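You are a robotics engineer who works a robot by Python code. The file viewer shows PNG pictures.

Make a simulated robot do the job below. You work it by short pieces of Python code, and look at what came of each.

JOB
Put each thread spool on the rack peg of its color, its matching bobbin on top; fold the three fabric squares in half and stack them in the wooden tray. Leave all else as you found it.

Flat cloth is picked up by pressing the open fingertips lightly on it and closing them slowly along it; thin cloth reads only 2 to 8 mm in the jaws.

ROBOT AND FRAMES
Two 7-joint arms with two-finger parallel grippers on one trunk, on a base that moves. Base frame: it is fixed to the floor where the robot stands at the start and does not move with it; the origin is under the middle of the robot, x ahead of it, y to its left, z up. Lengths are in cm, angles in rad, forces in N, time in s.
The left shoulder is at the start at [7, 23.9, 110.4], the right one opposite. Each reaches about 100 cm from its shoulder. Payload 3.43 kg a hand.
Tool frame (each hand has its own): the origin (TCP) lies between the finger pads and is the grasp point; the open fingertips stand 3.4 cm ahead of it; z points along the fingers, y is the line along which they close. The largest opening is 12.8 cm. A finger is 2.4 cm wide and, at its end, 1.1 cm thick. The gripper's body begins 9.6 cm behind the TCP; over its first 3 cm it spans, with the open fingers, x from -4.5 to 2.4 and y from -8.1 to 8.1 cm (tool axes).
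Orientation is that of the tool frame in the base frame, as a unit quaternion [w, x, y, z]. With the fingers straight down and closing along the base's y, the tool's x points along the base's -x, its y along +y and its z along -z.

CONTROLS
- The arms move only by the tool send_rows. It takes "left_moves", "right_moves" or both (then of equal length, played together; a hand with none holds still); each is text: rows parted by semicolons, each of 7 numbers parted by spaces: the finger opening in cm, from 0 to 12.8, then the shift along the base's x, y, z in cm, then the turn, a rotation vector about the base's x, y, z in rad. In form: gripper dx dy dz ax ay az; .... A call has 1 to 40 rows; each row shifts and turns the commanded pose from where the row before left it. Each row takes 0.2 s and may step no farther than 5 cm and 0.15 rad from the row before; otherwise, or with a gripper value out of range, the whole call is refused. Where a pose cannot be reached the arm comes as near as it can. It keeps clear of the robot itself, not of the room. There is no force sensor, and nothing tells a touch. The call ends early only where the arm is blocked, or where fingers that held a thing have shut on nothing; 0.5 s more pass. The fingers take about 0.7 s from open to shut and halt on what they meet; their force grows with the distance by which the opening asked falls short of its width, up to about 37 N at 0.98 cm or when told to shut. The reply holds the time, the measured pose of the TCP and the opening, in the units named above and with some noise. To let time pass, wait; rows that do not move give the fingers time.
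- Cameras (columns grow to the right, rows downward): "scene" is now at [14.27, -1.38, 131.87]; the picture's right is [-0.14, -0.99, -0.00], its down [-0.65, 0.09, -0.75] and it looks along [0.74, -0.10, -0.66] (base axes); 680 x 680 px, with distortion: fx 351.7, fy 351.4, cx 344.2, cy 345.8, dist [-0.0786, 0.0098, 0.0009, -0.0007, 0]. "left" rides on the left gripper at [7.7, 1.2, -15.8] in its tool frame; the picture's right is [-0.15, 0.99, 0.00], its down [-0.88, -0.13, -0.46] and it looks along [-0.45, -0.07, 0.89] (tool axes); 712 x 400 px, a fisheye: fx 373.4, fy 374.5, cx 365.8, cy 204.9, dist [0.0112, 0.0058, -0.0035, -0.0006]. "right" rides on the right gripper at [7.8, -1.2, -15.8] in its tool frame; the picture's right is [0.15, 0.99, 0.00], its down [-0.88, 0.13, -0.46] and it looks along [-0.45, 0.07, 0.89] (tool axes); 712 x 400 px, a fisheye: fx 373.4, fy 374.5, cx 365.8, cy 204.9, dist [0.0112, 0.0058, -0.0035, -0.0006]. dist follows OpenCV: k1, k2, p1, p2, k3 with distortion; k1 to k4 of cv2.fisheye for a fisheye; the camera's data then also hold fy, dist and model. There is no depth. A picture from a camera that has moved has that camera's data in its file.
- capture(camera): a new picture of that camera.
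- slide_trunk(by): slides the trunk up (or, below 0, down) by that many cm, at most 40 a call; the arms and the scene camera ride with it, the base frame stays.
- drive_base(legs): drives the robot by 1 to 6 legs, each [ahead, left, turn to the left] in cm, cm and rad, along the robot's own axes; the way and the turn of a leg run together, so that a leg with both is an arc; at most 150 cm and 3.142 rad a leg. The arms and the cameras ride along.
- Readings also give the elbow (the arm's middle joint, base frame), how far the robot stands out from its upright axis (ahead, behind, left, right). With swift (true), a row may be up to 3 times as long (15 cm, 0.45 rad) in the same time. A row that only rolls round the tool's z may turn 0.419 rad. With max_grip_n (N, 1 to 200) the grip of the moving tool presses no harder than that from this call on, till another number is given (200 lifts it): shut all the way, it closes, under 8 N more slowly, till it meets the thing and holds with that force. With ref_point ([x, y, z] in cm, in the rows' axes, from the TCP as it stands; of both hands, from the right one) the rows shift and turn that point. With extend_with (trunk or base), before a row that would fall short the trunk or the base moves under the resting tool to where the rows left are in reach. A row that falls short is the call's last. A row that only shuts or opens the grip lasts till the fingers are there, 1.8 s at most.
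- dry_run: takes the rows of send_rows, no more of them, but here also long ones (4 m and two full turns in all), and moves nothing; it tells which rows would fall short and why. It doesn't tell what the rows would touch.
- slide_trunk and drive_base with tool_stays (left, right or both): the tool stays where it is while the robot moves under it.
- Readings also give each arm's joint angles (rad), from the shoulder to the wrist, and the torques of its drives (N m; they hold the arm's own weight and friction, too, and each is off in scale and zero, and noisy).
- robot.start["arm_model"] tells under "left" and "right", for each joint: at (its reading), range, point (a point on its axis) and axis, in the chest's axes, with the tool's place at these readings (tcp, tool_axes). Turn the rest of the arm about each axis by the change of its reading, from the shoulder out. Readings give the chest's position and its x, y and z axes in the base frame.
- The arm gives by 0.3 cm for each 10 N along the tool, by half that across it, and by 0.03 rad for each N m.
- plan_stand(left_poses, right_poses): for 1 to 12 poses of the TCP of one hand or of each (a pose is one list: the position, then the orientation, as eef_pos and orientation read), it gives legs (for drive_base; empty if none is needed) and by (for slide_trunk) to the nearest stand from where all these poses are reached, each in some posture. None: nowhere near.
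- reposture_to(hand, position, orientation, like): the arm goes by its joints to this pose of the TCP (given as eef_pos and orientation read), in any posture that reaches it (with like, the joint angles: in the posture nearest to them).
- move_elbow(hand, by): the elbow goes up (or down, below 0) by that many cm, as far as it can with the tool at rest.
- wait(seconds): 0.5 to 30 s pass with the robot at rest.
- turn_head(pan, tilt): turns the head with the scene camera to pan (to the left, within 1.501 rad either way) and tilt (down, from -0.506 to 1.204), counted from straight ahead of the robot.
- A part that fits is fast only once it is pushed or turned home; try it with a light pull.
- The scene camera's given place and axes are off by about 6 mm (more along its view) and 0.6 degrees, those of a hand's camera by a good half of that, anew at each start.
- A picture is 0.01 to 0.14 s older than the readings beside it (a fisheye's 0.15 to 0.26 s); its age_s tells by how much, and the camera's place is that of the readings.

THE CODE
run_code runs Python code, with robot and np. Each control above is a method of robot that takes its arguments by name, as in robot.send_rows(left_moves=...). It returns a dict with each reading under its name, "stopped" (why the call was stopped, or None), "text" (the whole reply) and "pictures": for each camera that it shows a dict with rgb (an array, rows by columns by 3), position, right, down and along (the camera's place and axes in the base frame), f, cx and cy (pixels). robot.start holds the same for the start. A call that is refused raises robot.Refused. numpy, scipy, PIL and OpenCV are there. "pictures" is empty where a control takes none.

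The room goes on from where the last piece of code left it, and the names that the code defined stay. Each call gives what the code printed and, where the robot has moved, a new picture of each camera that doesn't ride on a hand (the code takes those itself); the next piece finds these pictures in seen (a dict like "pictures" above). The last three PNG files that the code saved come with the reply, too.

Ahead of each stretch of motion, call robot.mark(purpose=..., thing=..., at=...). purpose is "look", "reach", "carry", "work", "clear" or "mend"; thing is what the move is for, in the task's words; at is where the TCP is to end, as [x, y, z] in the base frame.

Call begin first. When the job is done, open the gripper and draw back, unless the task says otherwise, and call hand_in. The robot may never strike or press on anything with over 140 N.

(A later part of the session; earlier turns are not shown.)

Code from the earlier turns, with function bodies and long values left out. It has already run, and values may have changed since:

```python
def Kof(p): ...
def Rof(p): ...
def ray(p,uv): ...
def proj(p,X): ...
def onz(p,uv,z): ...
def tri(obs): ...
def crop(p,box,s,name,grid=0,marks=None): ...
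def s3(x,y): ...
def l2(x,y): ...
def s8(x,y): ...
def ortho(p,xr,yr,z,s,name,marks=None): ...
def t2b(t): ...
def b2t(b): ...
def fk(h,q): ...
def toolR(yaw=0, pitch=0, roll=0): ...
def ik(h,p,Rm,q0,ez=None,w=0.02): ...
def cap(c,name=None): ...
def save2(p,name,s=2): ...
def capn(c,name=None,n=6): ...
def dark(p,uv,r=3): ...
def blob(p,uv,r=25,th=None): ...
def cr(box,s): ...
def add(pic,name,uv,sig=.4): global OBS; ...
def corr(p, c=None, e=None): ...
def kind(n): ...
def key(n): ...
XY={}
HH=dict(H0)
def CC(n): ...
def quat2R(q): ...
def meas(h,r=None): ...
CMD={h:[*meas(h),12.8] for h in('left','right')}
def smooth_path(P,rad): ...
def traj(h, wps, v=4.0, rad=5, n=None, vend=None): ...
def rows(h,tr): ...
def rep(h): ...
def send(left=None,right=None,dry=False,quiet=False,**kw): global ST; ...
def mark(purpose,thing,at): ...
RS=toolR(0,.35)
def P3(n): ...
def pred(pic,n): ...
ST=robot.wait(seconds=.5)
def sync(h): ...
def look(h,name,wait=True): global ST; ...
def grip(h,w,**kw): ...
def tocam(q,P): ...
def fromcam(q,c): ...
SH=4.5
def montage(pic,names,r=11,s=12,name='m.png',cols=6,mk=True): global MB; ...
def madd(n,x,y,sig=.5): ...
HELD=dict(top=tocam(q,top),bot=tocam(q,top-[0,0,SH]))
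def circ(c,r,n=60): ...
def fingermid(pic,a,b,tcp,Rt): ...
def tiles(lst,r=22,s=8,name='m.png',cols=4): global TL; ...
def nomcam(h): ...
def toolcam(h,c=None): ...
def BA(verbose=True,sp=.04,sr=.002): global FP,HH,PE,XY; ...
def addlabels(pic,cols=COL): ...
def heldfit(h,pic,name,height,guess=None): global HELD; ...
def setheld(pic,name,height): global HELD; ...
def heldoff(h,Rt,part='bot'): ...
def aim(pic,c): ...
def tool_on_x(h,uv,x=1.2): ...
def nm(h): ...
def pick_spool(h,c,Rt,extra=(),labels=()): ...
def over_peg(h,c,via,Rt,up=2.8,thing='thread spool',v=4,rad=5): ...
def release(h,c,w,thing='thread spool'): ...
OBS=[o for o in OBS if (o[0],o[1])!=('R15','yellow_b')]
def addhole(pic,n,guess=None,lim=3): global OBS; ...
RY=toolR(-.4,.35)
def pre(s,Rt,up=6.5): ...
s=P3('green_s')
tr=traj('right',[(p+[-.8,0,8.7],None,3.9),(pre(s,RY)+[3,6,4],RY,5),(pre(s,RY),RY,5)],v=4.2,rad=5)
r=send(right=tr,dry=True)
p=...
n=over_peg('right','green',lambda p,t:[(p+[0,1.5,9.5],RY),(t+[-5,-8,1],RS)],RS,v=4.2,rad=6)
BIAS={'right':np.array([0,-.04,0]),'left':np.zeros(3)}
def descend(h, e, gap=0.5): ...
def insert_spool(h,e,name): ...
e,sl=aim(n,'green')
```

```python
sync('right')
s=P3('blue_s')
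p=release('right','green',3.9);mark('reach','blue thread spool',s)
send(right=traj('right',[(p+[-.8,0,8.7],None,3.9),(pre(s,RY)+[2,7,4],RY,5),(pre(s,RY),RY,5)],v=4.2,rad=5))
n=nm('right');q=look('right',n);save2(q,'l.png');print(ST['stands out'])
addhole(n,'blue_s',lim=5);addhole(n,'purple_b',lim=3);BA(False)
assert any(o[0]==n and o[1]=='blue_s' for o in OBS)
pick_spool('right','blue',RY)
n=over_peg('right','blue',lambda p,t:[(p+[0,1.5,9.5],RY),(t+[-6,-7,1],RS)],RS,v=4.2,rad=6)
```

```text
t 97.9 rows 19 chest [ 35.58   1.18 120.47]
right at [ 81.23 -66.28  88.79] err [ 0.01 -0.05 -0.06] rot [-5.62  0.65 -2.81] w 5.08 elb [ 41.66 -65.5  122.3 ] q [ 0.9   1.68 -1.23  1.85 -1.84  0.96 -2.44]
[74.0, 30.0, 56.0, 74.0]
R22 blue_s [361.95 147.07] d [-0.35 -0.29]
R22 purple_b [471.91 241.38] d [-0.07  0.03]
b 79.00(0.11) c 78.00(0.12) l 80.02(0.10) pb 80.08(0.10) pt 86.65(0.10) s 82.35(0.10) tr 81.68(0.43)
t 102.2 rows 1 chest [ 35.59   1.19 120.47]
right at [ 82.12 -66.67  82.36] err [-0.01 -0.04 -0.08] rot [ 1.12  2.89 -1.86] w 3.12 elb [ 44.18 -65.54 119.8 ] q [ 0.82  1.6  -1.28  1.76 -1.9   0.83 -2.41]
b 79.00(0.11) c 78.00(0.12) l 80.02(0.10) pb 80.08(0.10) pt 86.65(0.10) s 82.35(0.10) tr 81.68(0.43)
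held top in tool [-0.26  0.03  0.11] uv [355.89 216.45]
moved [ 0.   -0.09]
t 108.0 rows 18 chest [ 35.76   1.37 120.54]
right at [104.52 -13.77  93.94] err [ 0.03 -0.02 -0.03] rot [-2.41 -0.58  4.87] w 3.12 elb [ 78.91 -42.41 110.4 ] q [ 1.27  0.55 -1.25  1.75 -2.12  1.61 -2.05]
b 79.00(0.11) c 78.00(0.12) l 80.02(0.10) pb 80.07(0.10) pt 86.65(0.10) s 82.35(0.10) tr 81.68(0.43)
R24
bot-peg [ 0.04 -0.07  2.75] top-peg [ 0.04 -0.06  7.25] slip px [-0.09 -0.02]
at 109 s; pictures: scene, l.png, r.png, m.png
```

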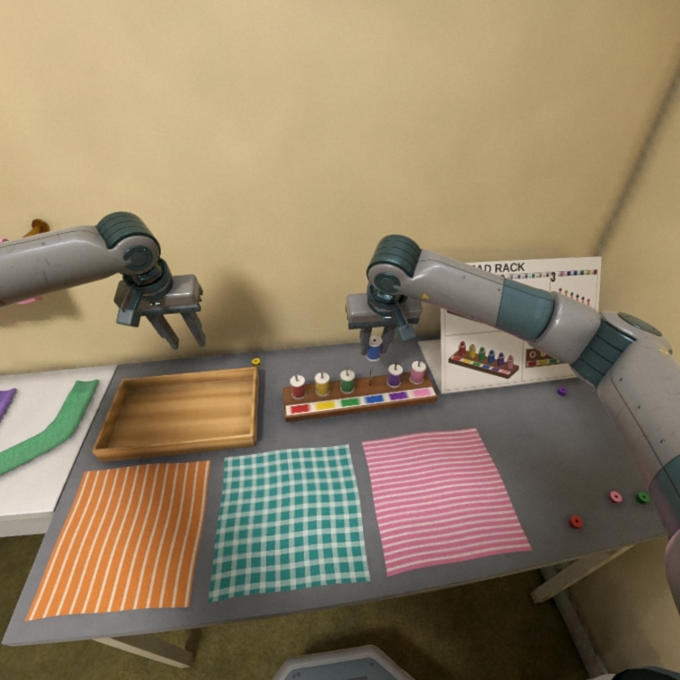

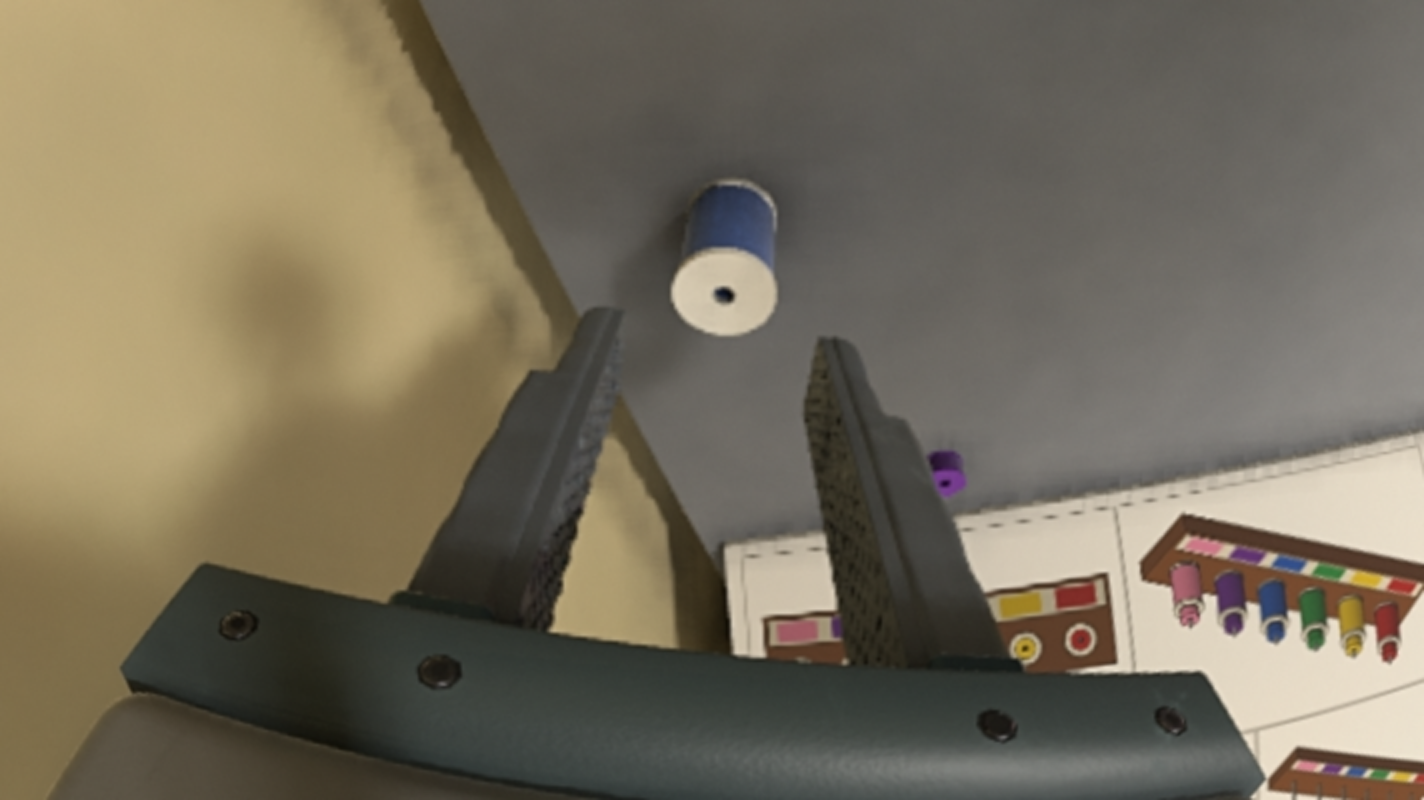

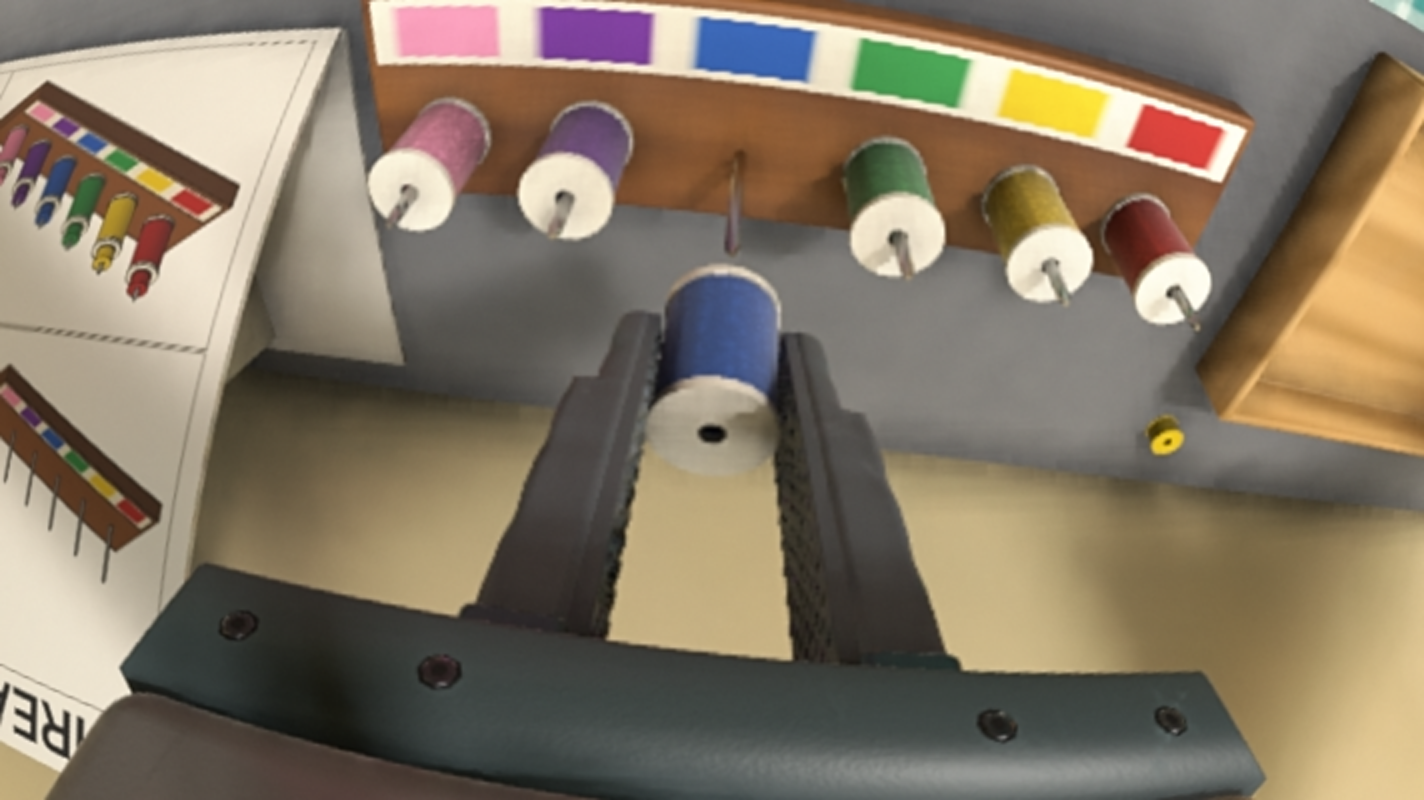

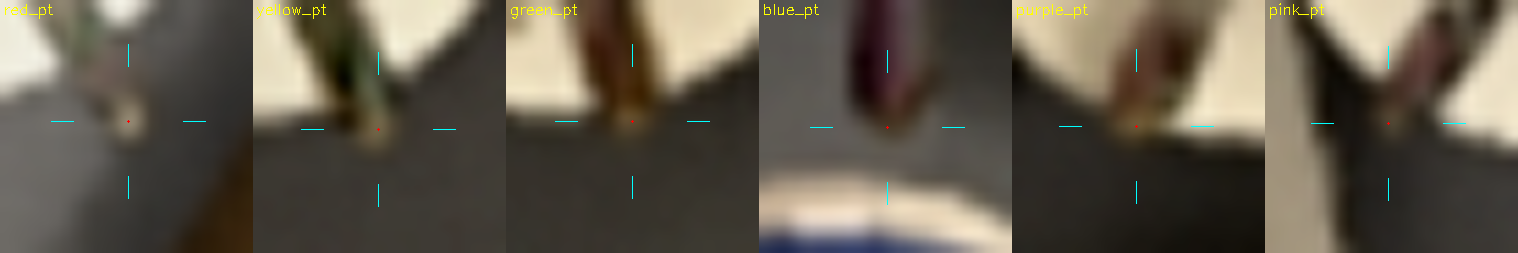

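```python
def insert_spool(h,e,name):
    r=.42*373/np.linalg.norm(HELD['top']);p0=CMD[h][0]-e-BIAS[h]
    send(**{h:traj(h,[(p0+[0,0,1.2],),(p0+[0,0,-1.0],)],v=1.1,rad=.5)},quiet=True)
    p=cap(h);d=dark(p,HELD['uv'],r)-HELD['uv'];print('slip',d)
    if np.linalg.norm(d)>1.5: save2(p,'l2.png');return False
    send(**{h:traj(h,[(p0+[0,0,HH['pb']-HH['pt']+.15],)],v=1.8)})
    p=look(h,name,False);crop(p,(280,100,440,280),5,'l2.png');return True
e,sl=aim(n,'blue')
print(insert_spool('right',e,nm('right')))
q=CC('L4');t=P3('yellow_b')
crop(q,(530,130,590,190),14,'l.png',marks=np.r_[proj(q,circ(t,1.025,16)),proj(q,circ(t-[0,0,1.15],1.025,16))])
q=CC('R18');t=P3('blue_b')
crop(q,(205,5,265,65),14,'r.png',marks=np.r_[proj(q,circ(t,1.025,16)),proj(q,circ(t,.3,8)),proj(q,circ(t-[0,0,1.15],1.025,16))])
print(HH)
```

```text
bot-peg [ 0.04 -0.07  2.75] top-peg [ 0.04 -0.06  7.25] slip px [-0.09 -0.02]
slip [-0.02 -0.07]
t 113.2 rows 6 chest [ 35.76   1.37 120.54]
right at [104.47 -13.76  84.68] err [ 0.03 -0.11 -0.11] rot [-5.83  1.98  2.1 ] w 3.12 elb [ 77.54 -42.12 106.  ] q [ 1.16  0.54 -1.32  1.69 -2.23  1.48 -2.05]
True
{'s': 82.35158075322012, 'b': 79.00046870852603, 'l': 80.0159786028328, 'pb': 80.07341860154412, 'pt': 86.65213365876176, 'tr': 81.67928125288852, 'c': 77.99978362250145}
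at 113 s; pictures: scene, l2.png, l.png, r.png
```

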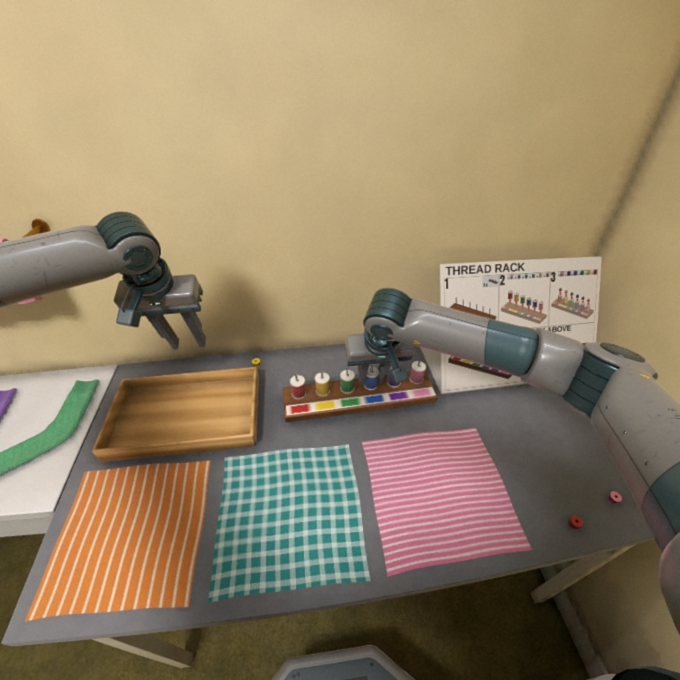

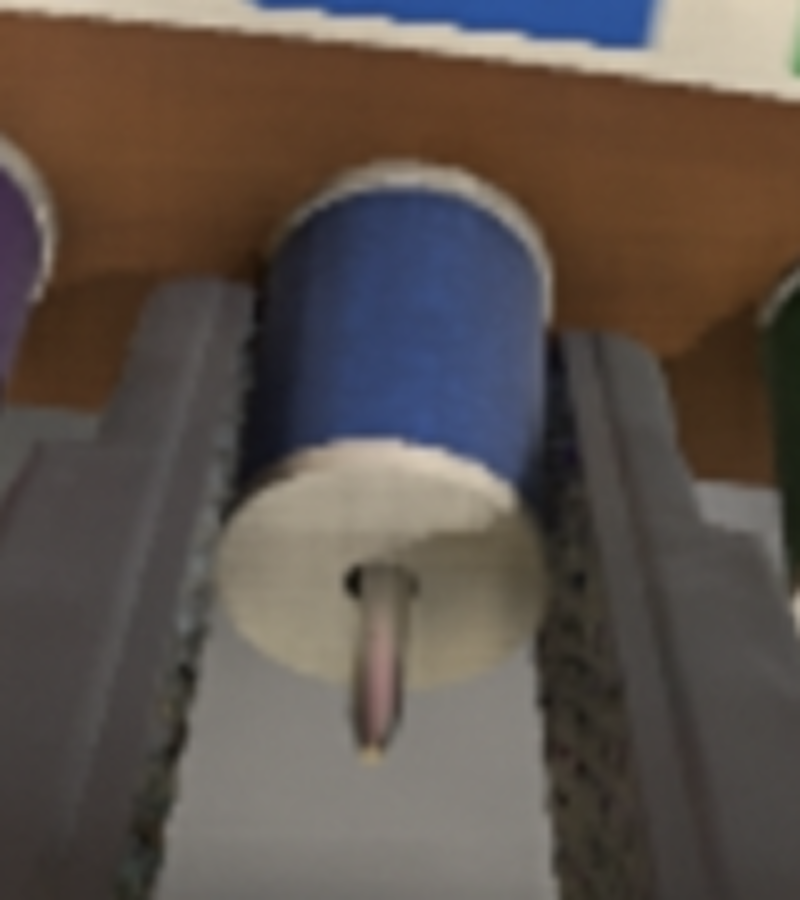

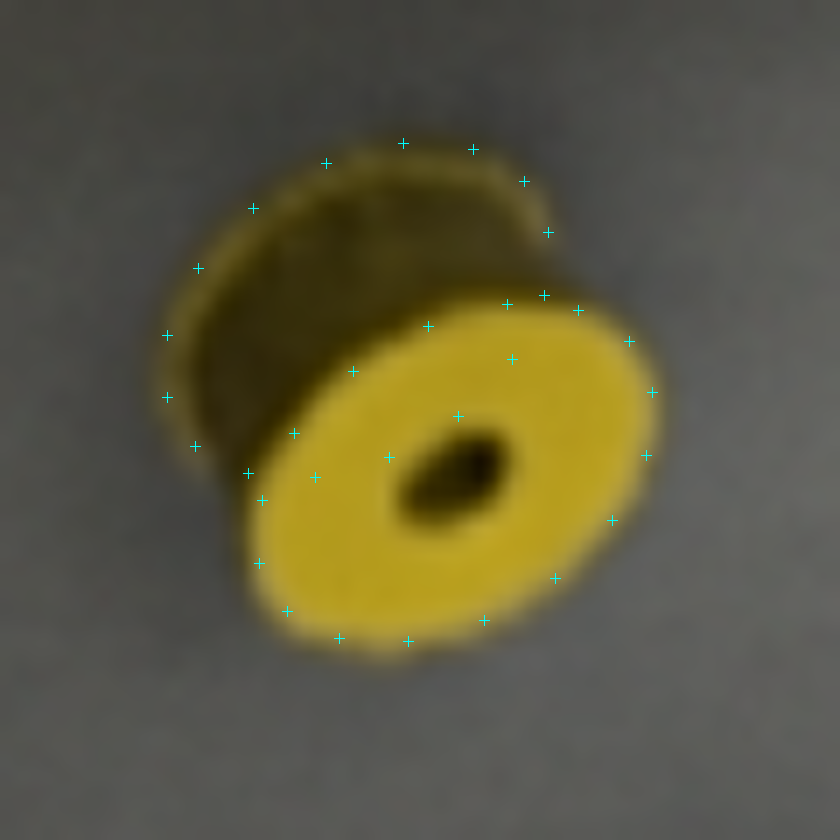

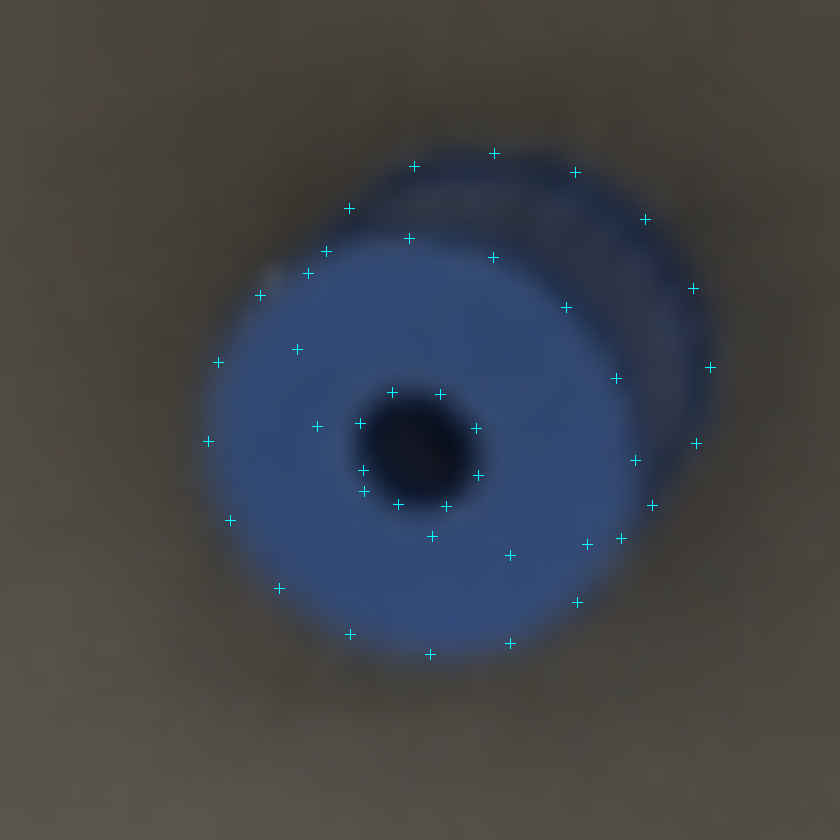

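```python
sync('right');BH=1.17
RB=toolR(0,.2)
def bobgrasp(c,Rt):
    # TCP so that the lower tip corner is 0.17 above the table
    b=P3(c+'_b');pit=np.arccos(-Rt[2,2]);zt=b[2]-BH+.17+1.2*np.sin(pit)
    tip=np.array([b[0],b[1],zt])-Rt[:,0]*np.array([1,1,0])*.15
    return tip-3.4*Rt[:,2]
g=bobgrasp('purple',RB);print(g)
p=release('right','blue',3.9);mark('reach','purple bobbin',g)
send(right=traj('right',[(p+[-.8,0,8.7],None,3.9),(g+[-3,7,9.5],RB,3.9),(g+[-.5,0,4.5],RB,3.9)],v=4.2,rad=5))
n=nm('right');q=look('right',n);save2(q,'l.png');print(ST['stands out'])
addhole(n,'purple_b',lim=4);BA(False);print(XY['purple_b'])
```

```text
[ 97.24 -60.44  81.57]
t 118.5 rows 16 chest [ 35.68   1.21 120.4 ]
right at [ 96.78 -60.33  86.08] err [0.04 0.11 0.01] rot [-1.68 -0.62  1.58] w 3.92 elb [ 58.   -61.87 113.1 ] q [ 1.07  1.22 -1.16  1.4  -1.76  1.28 -2.99]
[74.0, 30.0, 56.0, 70.0]
R26 purple_b [359.39 152.39] d [0.88 0.05]
b 79.01(0.11) c 78.01(0.12) l 80.02(0.10) pb 80.08(0.10) pt 86.66(0.10) s 82.36(0.10) tr 81.69(0.43)
[ 97.74 -60.42]
at 119 s; pictures: scene, l.png
```

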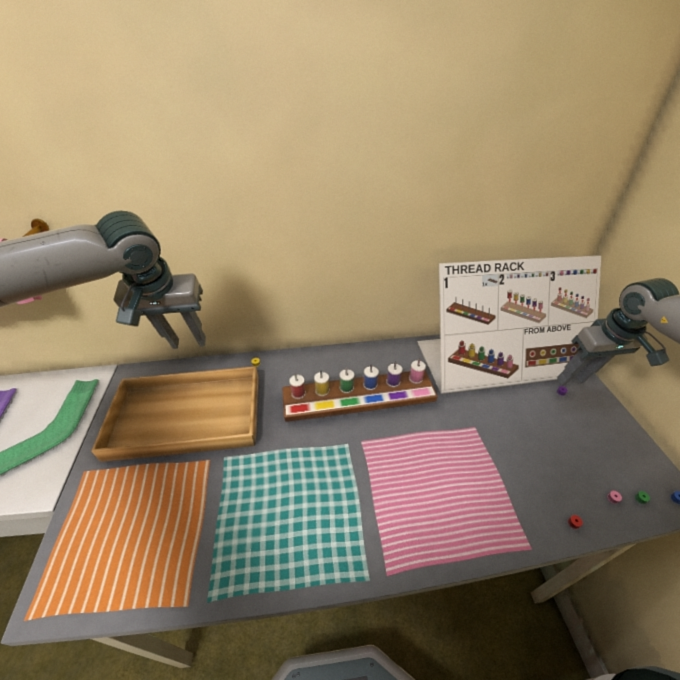

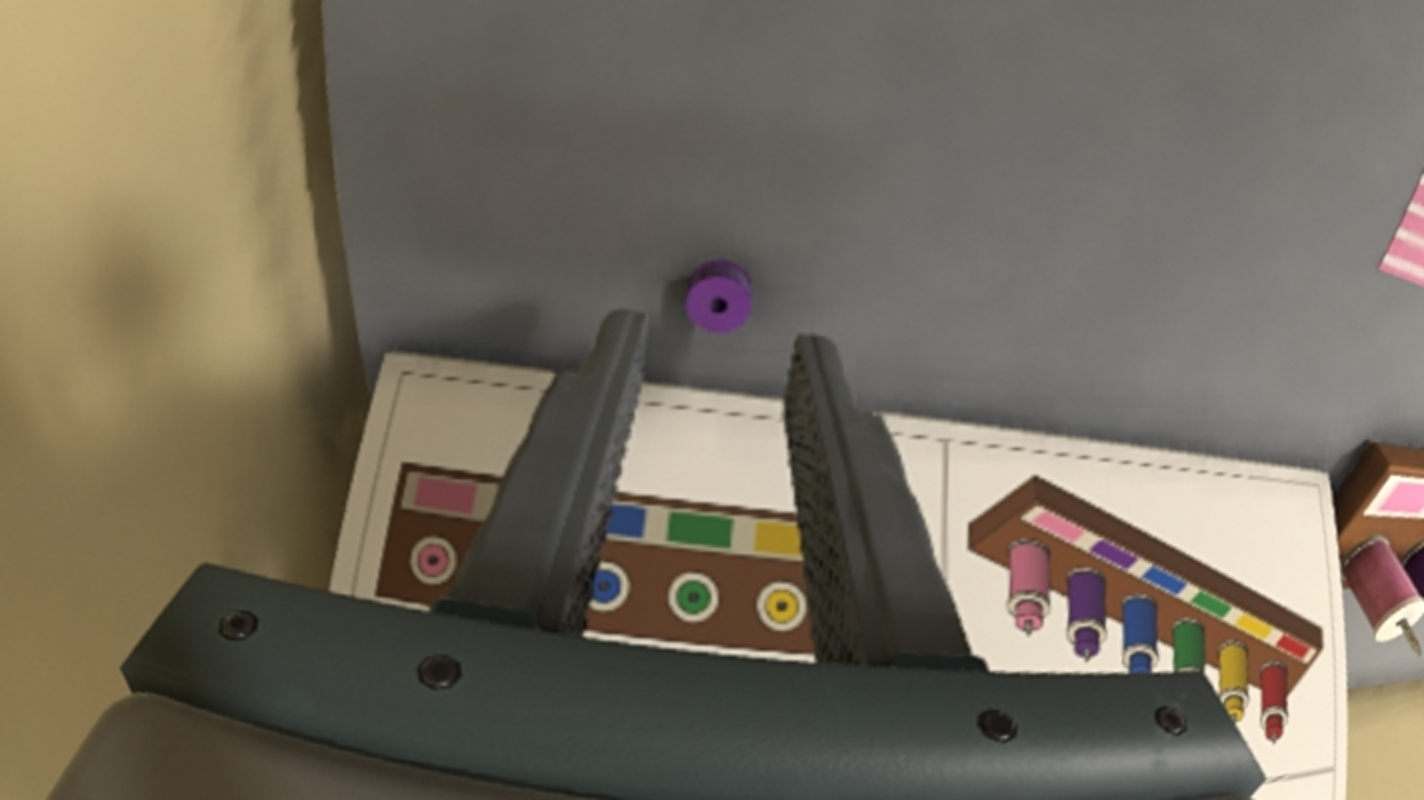

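```python
def pick_bobbin(h,c,Rt,extra=(),labels=()):
    sync(h);g=bobgrasp(c,Rt)
    send(**{h:traj(h,[(g+[0,0,1.8],Rt,3.6),(g,Rt,3.6)],v=1.5,rad=1)})
    grip(h,0,max_grip_n=12)
    n=nm(h);look(h,n,False);heldfit(h,n,c+'2_b',BH)
    for x in extra: addhole(n,x,lim=2)
    if labels: addlabels(n,labels)
    BA(False);setheld(n,c+'2_b',BH);print('moved',XY[c+'2_b']-XY[c+'_b'])
    q=CC(n);t=P3(c+'2_b');crop(q,(305,125,415,215),9,'l.png',marks=np.r_[proj(q,circ(t,1.05,16)),proj(q,circ(t-[0,0,BH],1.05,16))[5:12]]);return n
pick_bobbin('right','purple',toolR(-.2,.2))
```

```text
t 120.6 rows 6 chest [ 35.68   1.21 120.4 ]
right at [ 97.22 -60.26  81.62] err [-0.    0.05  0.04] rot [-2.18  6.08 -3.65] w 3.64 elb [ 59.13 -61.01 111.3 ] q [ 1.01  1.18 -1.18  1.36 -1.83  1.22 -2.77]
t 122.2 rows 1 chest [ 35.68   1.21 120.4 ]
right at [ 97.23 -60.28  81.6 ] err [0.   0.03 0.02] rot [-0.55  3.79 -3.45] w 2.0 elb [ 59.13 -61.01 111.3 ] q [ 1.01  1.18 -1.18  1.35 -1.82  1.22 -2.77]
b 79.01(0.11) c 78.01(0.12) l 80.02(0.10) pb 80.08(0.10) pt 86.66(0.10) s 82.36(0.10) tr 81.69(0.43)
held top in tool [-0.05  0.04  2.66] uv [357.56 189.91]
moved [0.07 0.01]
at 122 s; pictures: scene, l.png
```

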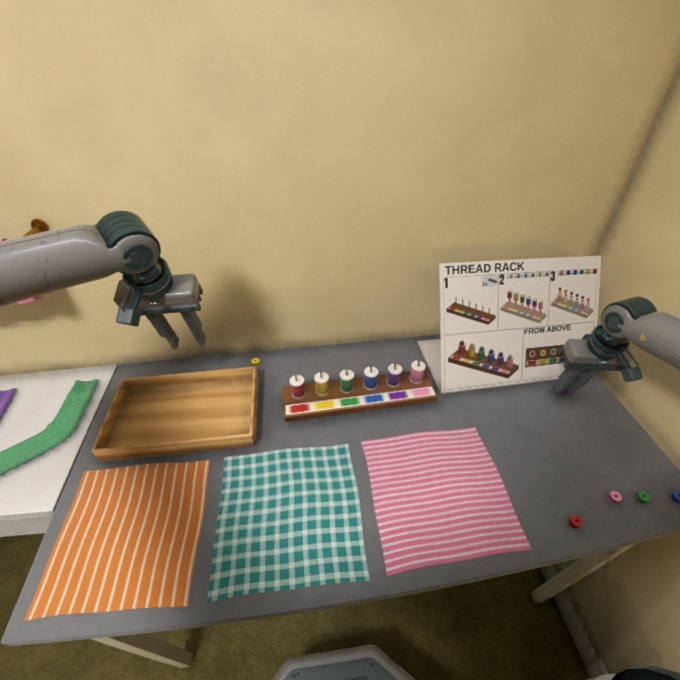

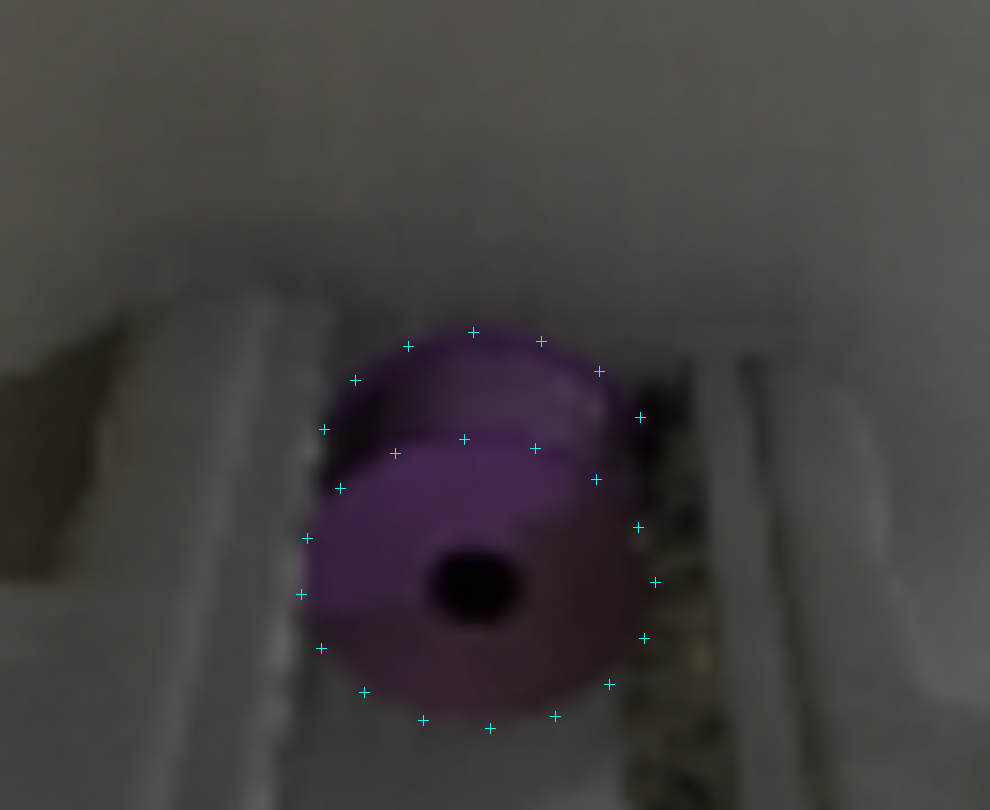

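```python
n=over_peg('right','purple',lambda p,t:[(p+[-1,2,9.5],toolR(-.2,.2)),(t+[-3,-9,1],RB)],RB,up=2.1,thing='bobbin',v=4.2,rad=6)
q=CC(n);crop(q,(305,100,415,215),8,'l.png',marks=np.r_[proj(q,circ(fromcam(q,HELD['top']),1.05,16)),proj(q,circ(fromcam(q,HELD['bot']),1.05,16))[5:12]])
```

```text
t 126.2 rows 14 chest [ 35.76   1.35 120.4 ]
right at [104.35 -19.36  92.49] err [-0.01 -0.03 -0.03] rot [-1.28 -0.65 -2.39] w 2.0 elb [ 77.56 -44.95 110.9 ] q [ 1.28  0.62 -1.24  1.65 -1.97  1.62 -2.19]
b 79.01(0.10) c 78.01(0.12) l 80.02(0.10) pb 80.08(0.10) pt 86.66(0.10) s 82.36(0.10) tr 81.69(0.43)
R28
bot-peg [ 0.01 -0.09  2.05] top-peg [ 0.   -0.09  3.22] slip px [0.03 0.09]
at 127 s; pictures: scene, r.png, m.png, l.png
```

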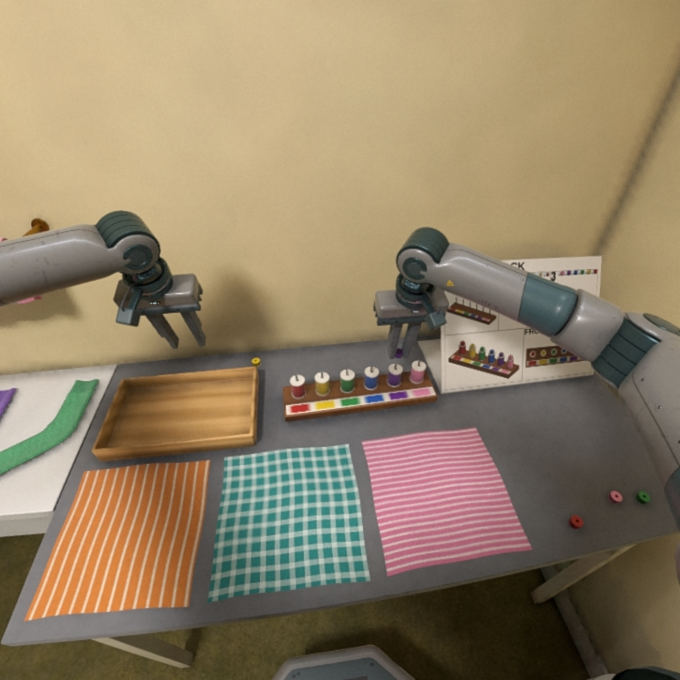

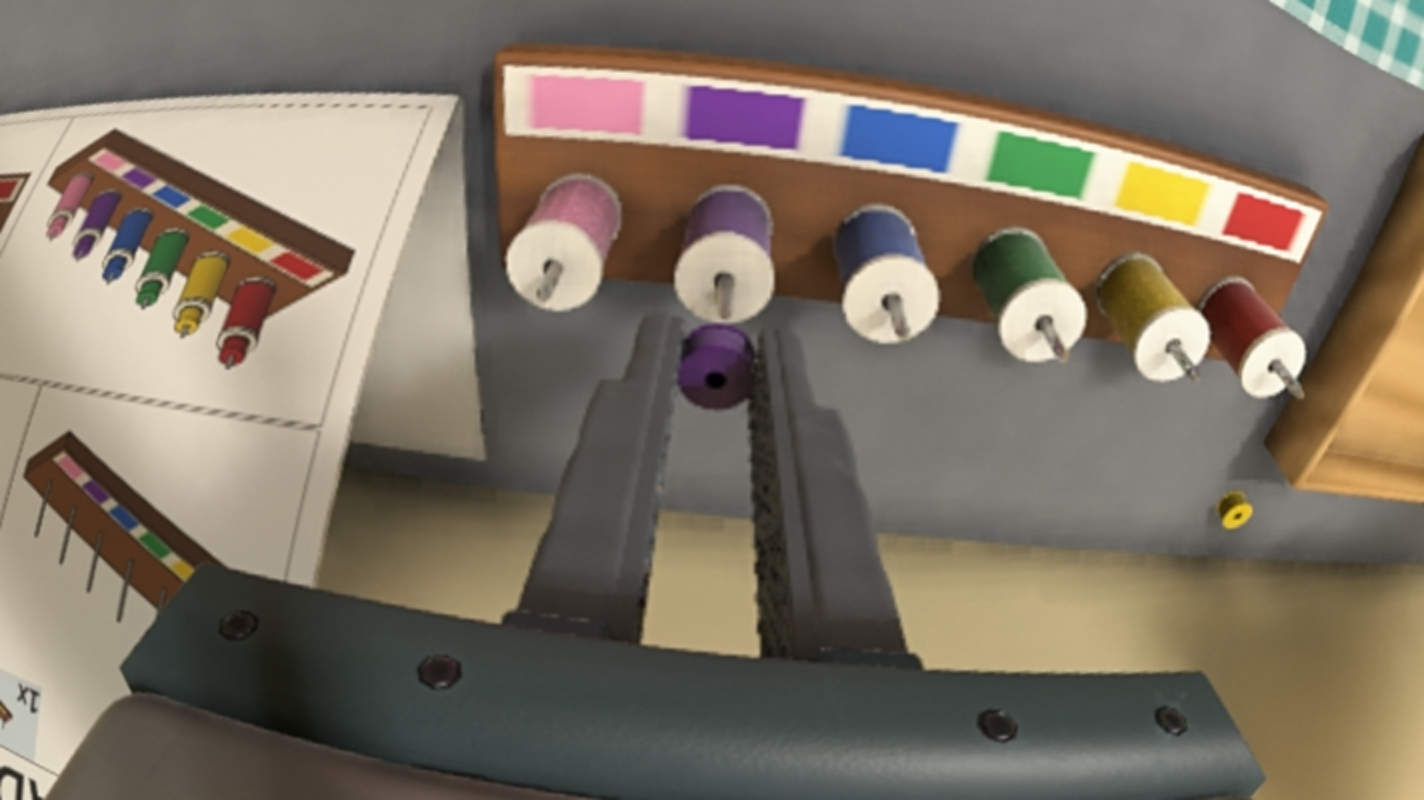

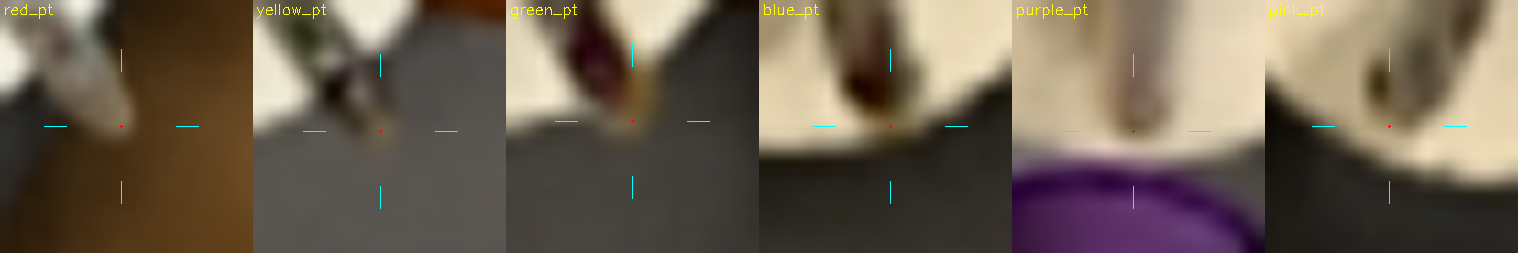

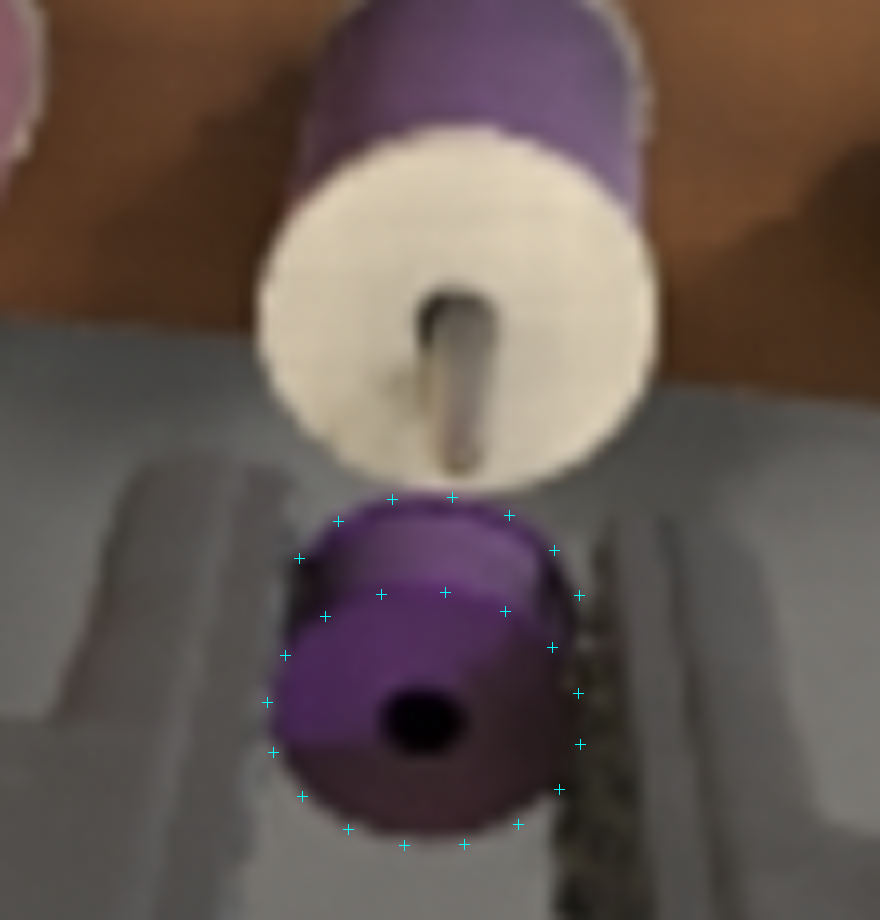

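```python
def insert_bobbin(h,e,name):
    r=.40*373/np.linalg.norm(HELD['top']);p0=CMD[h][0]-e-BIAS[h]*.5
    send(**{h:traj(h,[(p0+[0,0,.9],),(p0+[0,0,-.55],)],v=.8,rad=.4)},quiet=True)
    p=cap(h);d=dark(p,HELD['uv'],r)-HELD['uv'];print('slip',d)
    if np.linalg.norm(d)>2.0: crop(p,(305,110,415,230),7,'l2.png');return False
    send(**{h:traj(h,[(p0+[0,0,HH['pb']+SH-HH['pt']+.12],)],v=.9)})
    p=look(h,name,False);crop(p,(305,110,415,230),7,'l2.png');return True
e,sl=aim(n,'purple')
print(insert_bobbin('right',e,nm('right')))
c0=b2t(ST['chest position'])
for c in('red','pink','green','blue'):
    for yaw in(0,-.4,-.8):
      for up in(0,5):
        Rt=toolR(yaw,.2);q,er,P=ik('right',bobgrasp(c,Rt)+[0,0,up]-c0,Rt,np.array([.86,1.7,-1.42,2.0,-2.07,.8,-2.19]));print(c,yaw,up,round(er,2),q,P[3]+c0)
```

```text
bot-peg [ 0.01 -0.09  2.05] top-peg [ 0.   -0.09  3.22] slip px [0.03 0.09]
slip [0.03 0.09]
t 129.5 rows 4 chest [ 35.77   1.36 120.4 ]
right at [104.36 -19.3   88.53] err [ 0.   -0.07  0.02] rot [-1.62 -2.62 -0.42] w 2.0 elb [ 77.07 -44.78 109.  ] q [ 1.23  0.61 -1.27  1.63 -2.01  1.56 -2.2 ]
True
red 0 0 0.0 [ 0.81  1.66 -1.47  2.42 -2.24  0.99 -2.17] [ 42.24 -65.41 121.14]
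red 0 5 0.0 [ 0.86  1.73 -1.37  2.48 -2.08  1.06 -2.24] [ 40.17 -65.27 123.29]
red -0.4 0 0.0 [ 0.82  1.61 -1.47  2.45 -2.29  1.12 -1.7 ] [ 43.73 -65.39 119.75]
red -0.4 5 0.11 [ 1.36  1.67 -1.81  2.5  -2.12  1.24 -1.81] [ 40.95 -65.39 120.07]
red -0.8 0 0.0 [ 0.83  1.55 -1.44  2.45 -2.28  1.26 -1.28] [ 45.61 -65.23 118.16]
red -0.8 5 0.23 [ 2.12  1.64 -2.53  2.5  -2.11  1.39 -1.38] [ 42.96 -65.33 117.78]
pink 0 0 0.0 [ 0.81  1.74 -1.43  2.14 -1.94  0.83 -2.58] [ 39.87 -65.24 123.56]
pink 0 5 0.0 [ 0.85  1.8  -1.34  2.19 -1.83  0.92 -2.64] [ 37.78 -64.88 125.47]
pink -0.4 0 0.0 [ 0.84  1.71 -1.44  2.18 -2.06  0.93 -2.08] [ 40.59 -65.32 122.72]
pink -0.4 5 0.0 [ 0.88  1.77 -1.35  2.23 -1.94  1.01 -2.14] [ 38.57 -65.05 124.61]
pink -0.8 0 0.0 [ 0.86  1.67 -1.43  2.19 -2.1   1.05 -1.63] [ 41.88 -65.4  121.55]
pink -0.8 5 0.0 [ 0.91  1.73 -1.35  2.25 -1.99  1.14 -1.69] [ 39.97 -65.26 123.32]
green 0 0 0.0 [ 0.81  1.79 -1.46  2.01 -1.79  0.75 -2.81] [ 38.23 -64.98 124.98]
green 0 5 0.0 [ 0.87  1.85 -1.39  2.06 -1.7   0.85 -2.87] [ 35.98 -64.48 126.71]
green -0.4 0 0.0 [ 0.82  1.77 -1.45  2.06 -1.94  0.82 -2.27] [ 38.68 -65.07 124.47]
green -0.4 5 0.0 [ 0.86  1.84 -1.37  2.1  -1.83  0.92 -2.34] [ 36.54 -64.62 126.36]
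green -0.8 0 0.0 [ 0.85  1.74 -1.45  2.08 -2.01  0.94 -1.8 ] [ 39.62 -65.23 123.45]
green -0.8 5 0.0 [ 0.89  1.8  -1.37  2.13 -1.91  1.03 -1.87] [ 37.58 -64.88 125.28]
blue 0 0 0.36 [ 0.2   1.87 -1.07  1.86 -1.57  0.48 -2.99] [ 41.92 -64.23 130.52]
blue 0 5 0.52 [ 0.45  1.92 -1.16  1.92 -1.57  0.63 -2.99] [ 38.32 -63.68 131.9 ]
blue -0.4 0 0.0 [ 0.83  1.81 -1.5   1.87 -1.73  0.74 -2.58] [ 37.3  -64.83 125.44]
blue -0.4 5 0.0 [ 0.89  1.88 -1.43  1.91 -1.66  0.85 -2.63] [ 35.03 -64.27 127.08]
blue -0.8 0 0.0 [ 0.84  1.79 -1.48  1.9  -1.85  0.83 -2.06] [ 37.99 -64.97 124.86]
blue -0.8 5 0.0 [ 0.88  1.85 -1.4   1.95 -1.77  0.93 -2.12] [ 35.87 -64.48 126.63]
at 129 s; pictures: scene, l2.png
```

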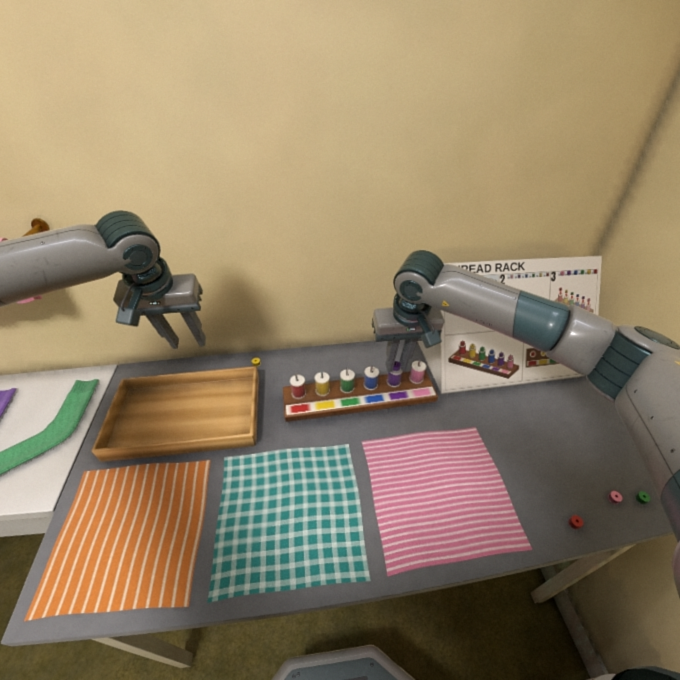

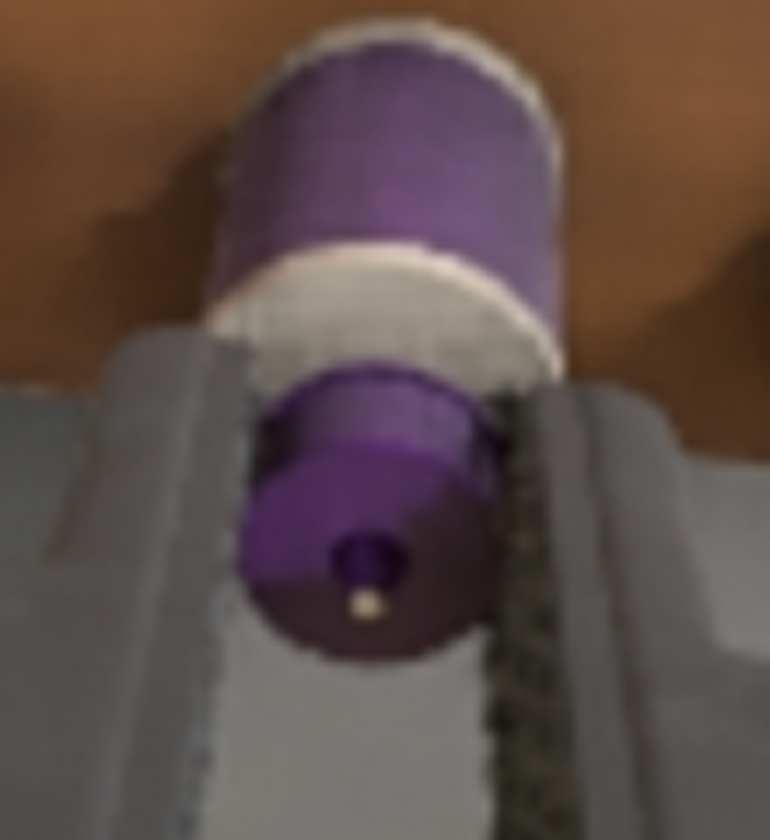

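```python
def next_bobbin(h,prev,c,Rt,via,others=()):
    sync(h);g=bobgrasp(c,Rt);p=release(h,prev,3.0,'bobbin');mark('reach',c+' bobbin',g)
    send(**{h:traj(h,[(p+[-.5,0,5],None,3.0),(g+via,Rt,3.9),(g+[0,0,4.5],Rt,3.9)],v=4.2,rad=4)})
    n=nm(h);q=look(h,n);print(ST['stands out'])
    addhole(n,c+'_b',lim=5)
    assert any(o[0]==n and o[1]==c+'_b' for o in OBS)
    for k in others: addhole(n,k+'_b',lim=3)
    BA(False);return n
def show_held(n):
    q=CC(n);crop(q,(305,100,415,215),6,'l.png',marks=np.r_[proj(q,circ(fromcam(q,HELD['top']),1.05,16)),proj(q,circ(fromcam(q,HELD['bot']),1.05,16))[5:12]])
next_bobbin('right','purple','pink',RB,[5,5,8],['green','blue','red'])
pick_bobbin('right','pink',RB,extra=['green_b','red_b'])
n=over_peg('right','pink',lambda p,t:[(p+[3,2,8],RB),(t+[-7,-6,1],RB)],RB,up=2.1,thing='bobbin',v=4.2,rad=6);show_held(n)
```

```text
t 134.2 rows 15 chest [ 35.56   1.21 120.41]
right at [ 70.67 -55.12  86.  ] err [-0.08  0.01 -0.08] rot [ 0.5  -0.77 -0.21] w 3.96 elb [ 37.59 -65.05 125.3 ] q [ 0.85  1.8  -1.35  2.19 -1.85  0.91 -2.63]
[74.0, 30.0, 56.0, 74.0]
R30 pink_b [359.98 147.33] d [-0.13 -0.87]
R30 green_b [271.79 120.85] d [-0.1  -0.82]
R30 blue_b [162.76  91.63] d [ 0.04 -0.74]
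R30 red_b [529.34 135.6 ] d [ 0.63 -0.93]
b 79.02(0.10) c 78.01(0.12) l 80.03(0.10) pb 80.09(0.10) pt 86.66(0.10) s 82.36(0.10) tr 81.69(0.43)
t 136.0 rows 5 chest [ 35.57   1.2  120.41]
right at [ 70.78 -55.15  81.59] err [ 0.03 -0.   -0.  ] rot [2.62 1.08 0.  ] w 3.68 elb [ 39.56 -65.42 123.6 ] q [ 0.8   1.74 -1.41  2.15 -1.95  0.83 -2.58]
t 137.7 rows 1 chest [ 35.56   1.22 120.41]
right at [ 70.77 -55.12  81.57] err [ 0.02  0.03 -0.02] rot [ 0.5  -0.77 -0.21] w 2.0 elb [ 39.56 -65.42 123.6 ] q [ 0.8   1.74 -1.41  2.15 -1.95  0.83 -2.57]
R31 green_b [253.11 158.22] d [ 0.93 -0.01]
R31 red_b [556.24 174.67] d [0.76 0.47]
b 79.03(0.10) c 78.02(0.12) l 80.03(0.10) pb 80.09(0.10) pt 86.67(0.10) s 82.37(0.10) tr 81.70(0.43)
held top in tool [0.07 0.02 2.57] uv [357.57 188.36]
moved [-0.04 -0.03]
t 141.4 rows 14 chest [ 35.75   1.33 120.47]
right at [104.81 -24.8   92.51] err [0.08 0.14 0.04] rot [ 0.64  1.22 -0.2 ] w 2.0 elb [ 75.53 -48.   111.1 ] q [ 1.26  0.7  -1.21  1.63 -1.95  1.6  -2.29]
b 79.03(0.10) c 78.02(0.12) l 80.03(0.10) pb 80.09(0.10) pt 86.67(0.10) s 82.37(0.10) tr 81.70(0.43)
R32
bot-peg [0.11 0.   2.11] top-peg [ 0.11 -0.    3.28] slip px [0.46 0.66]
at 142 s; pictures: scene, r.png, m.png, l.png
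```

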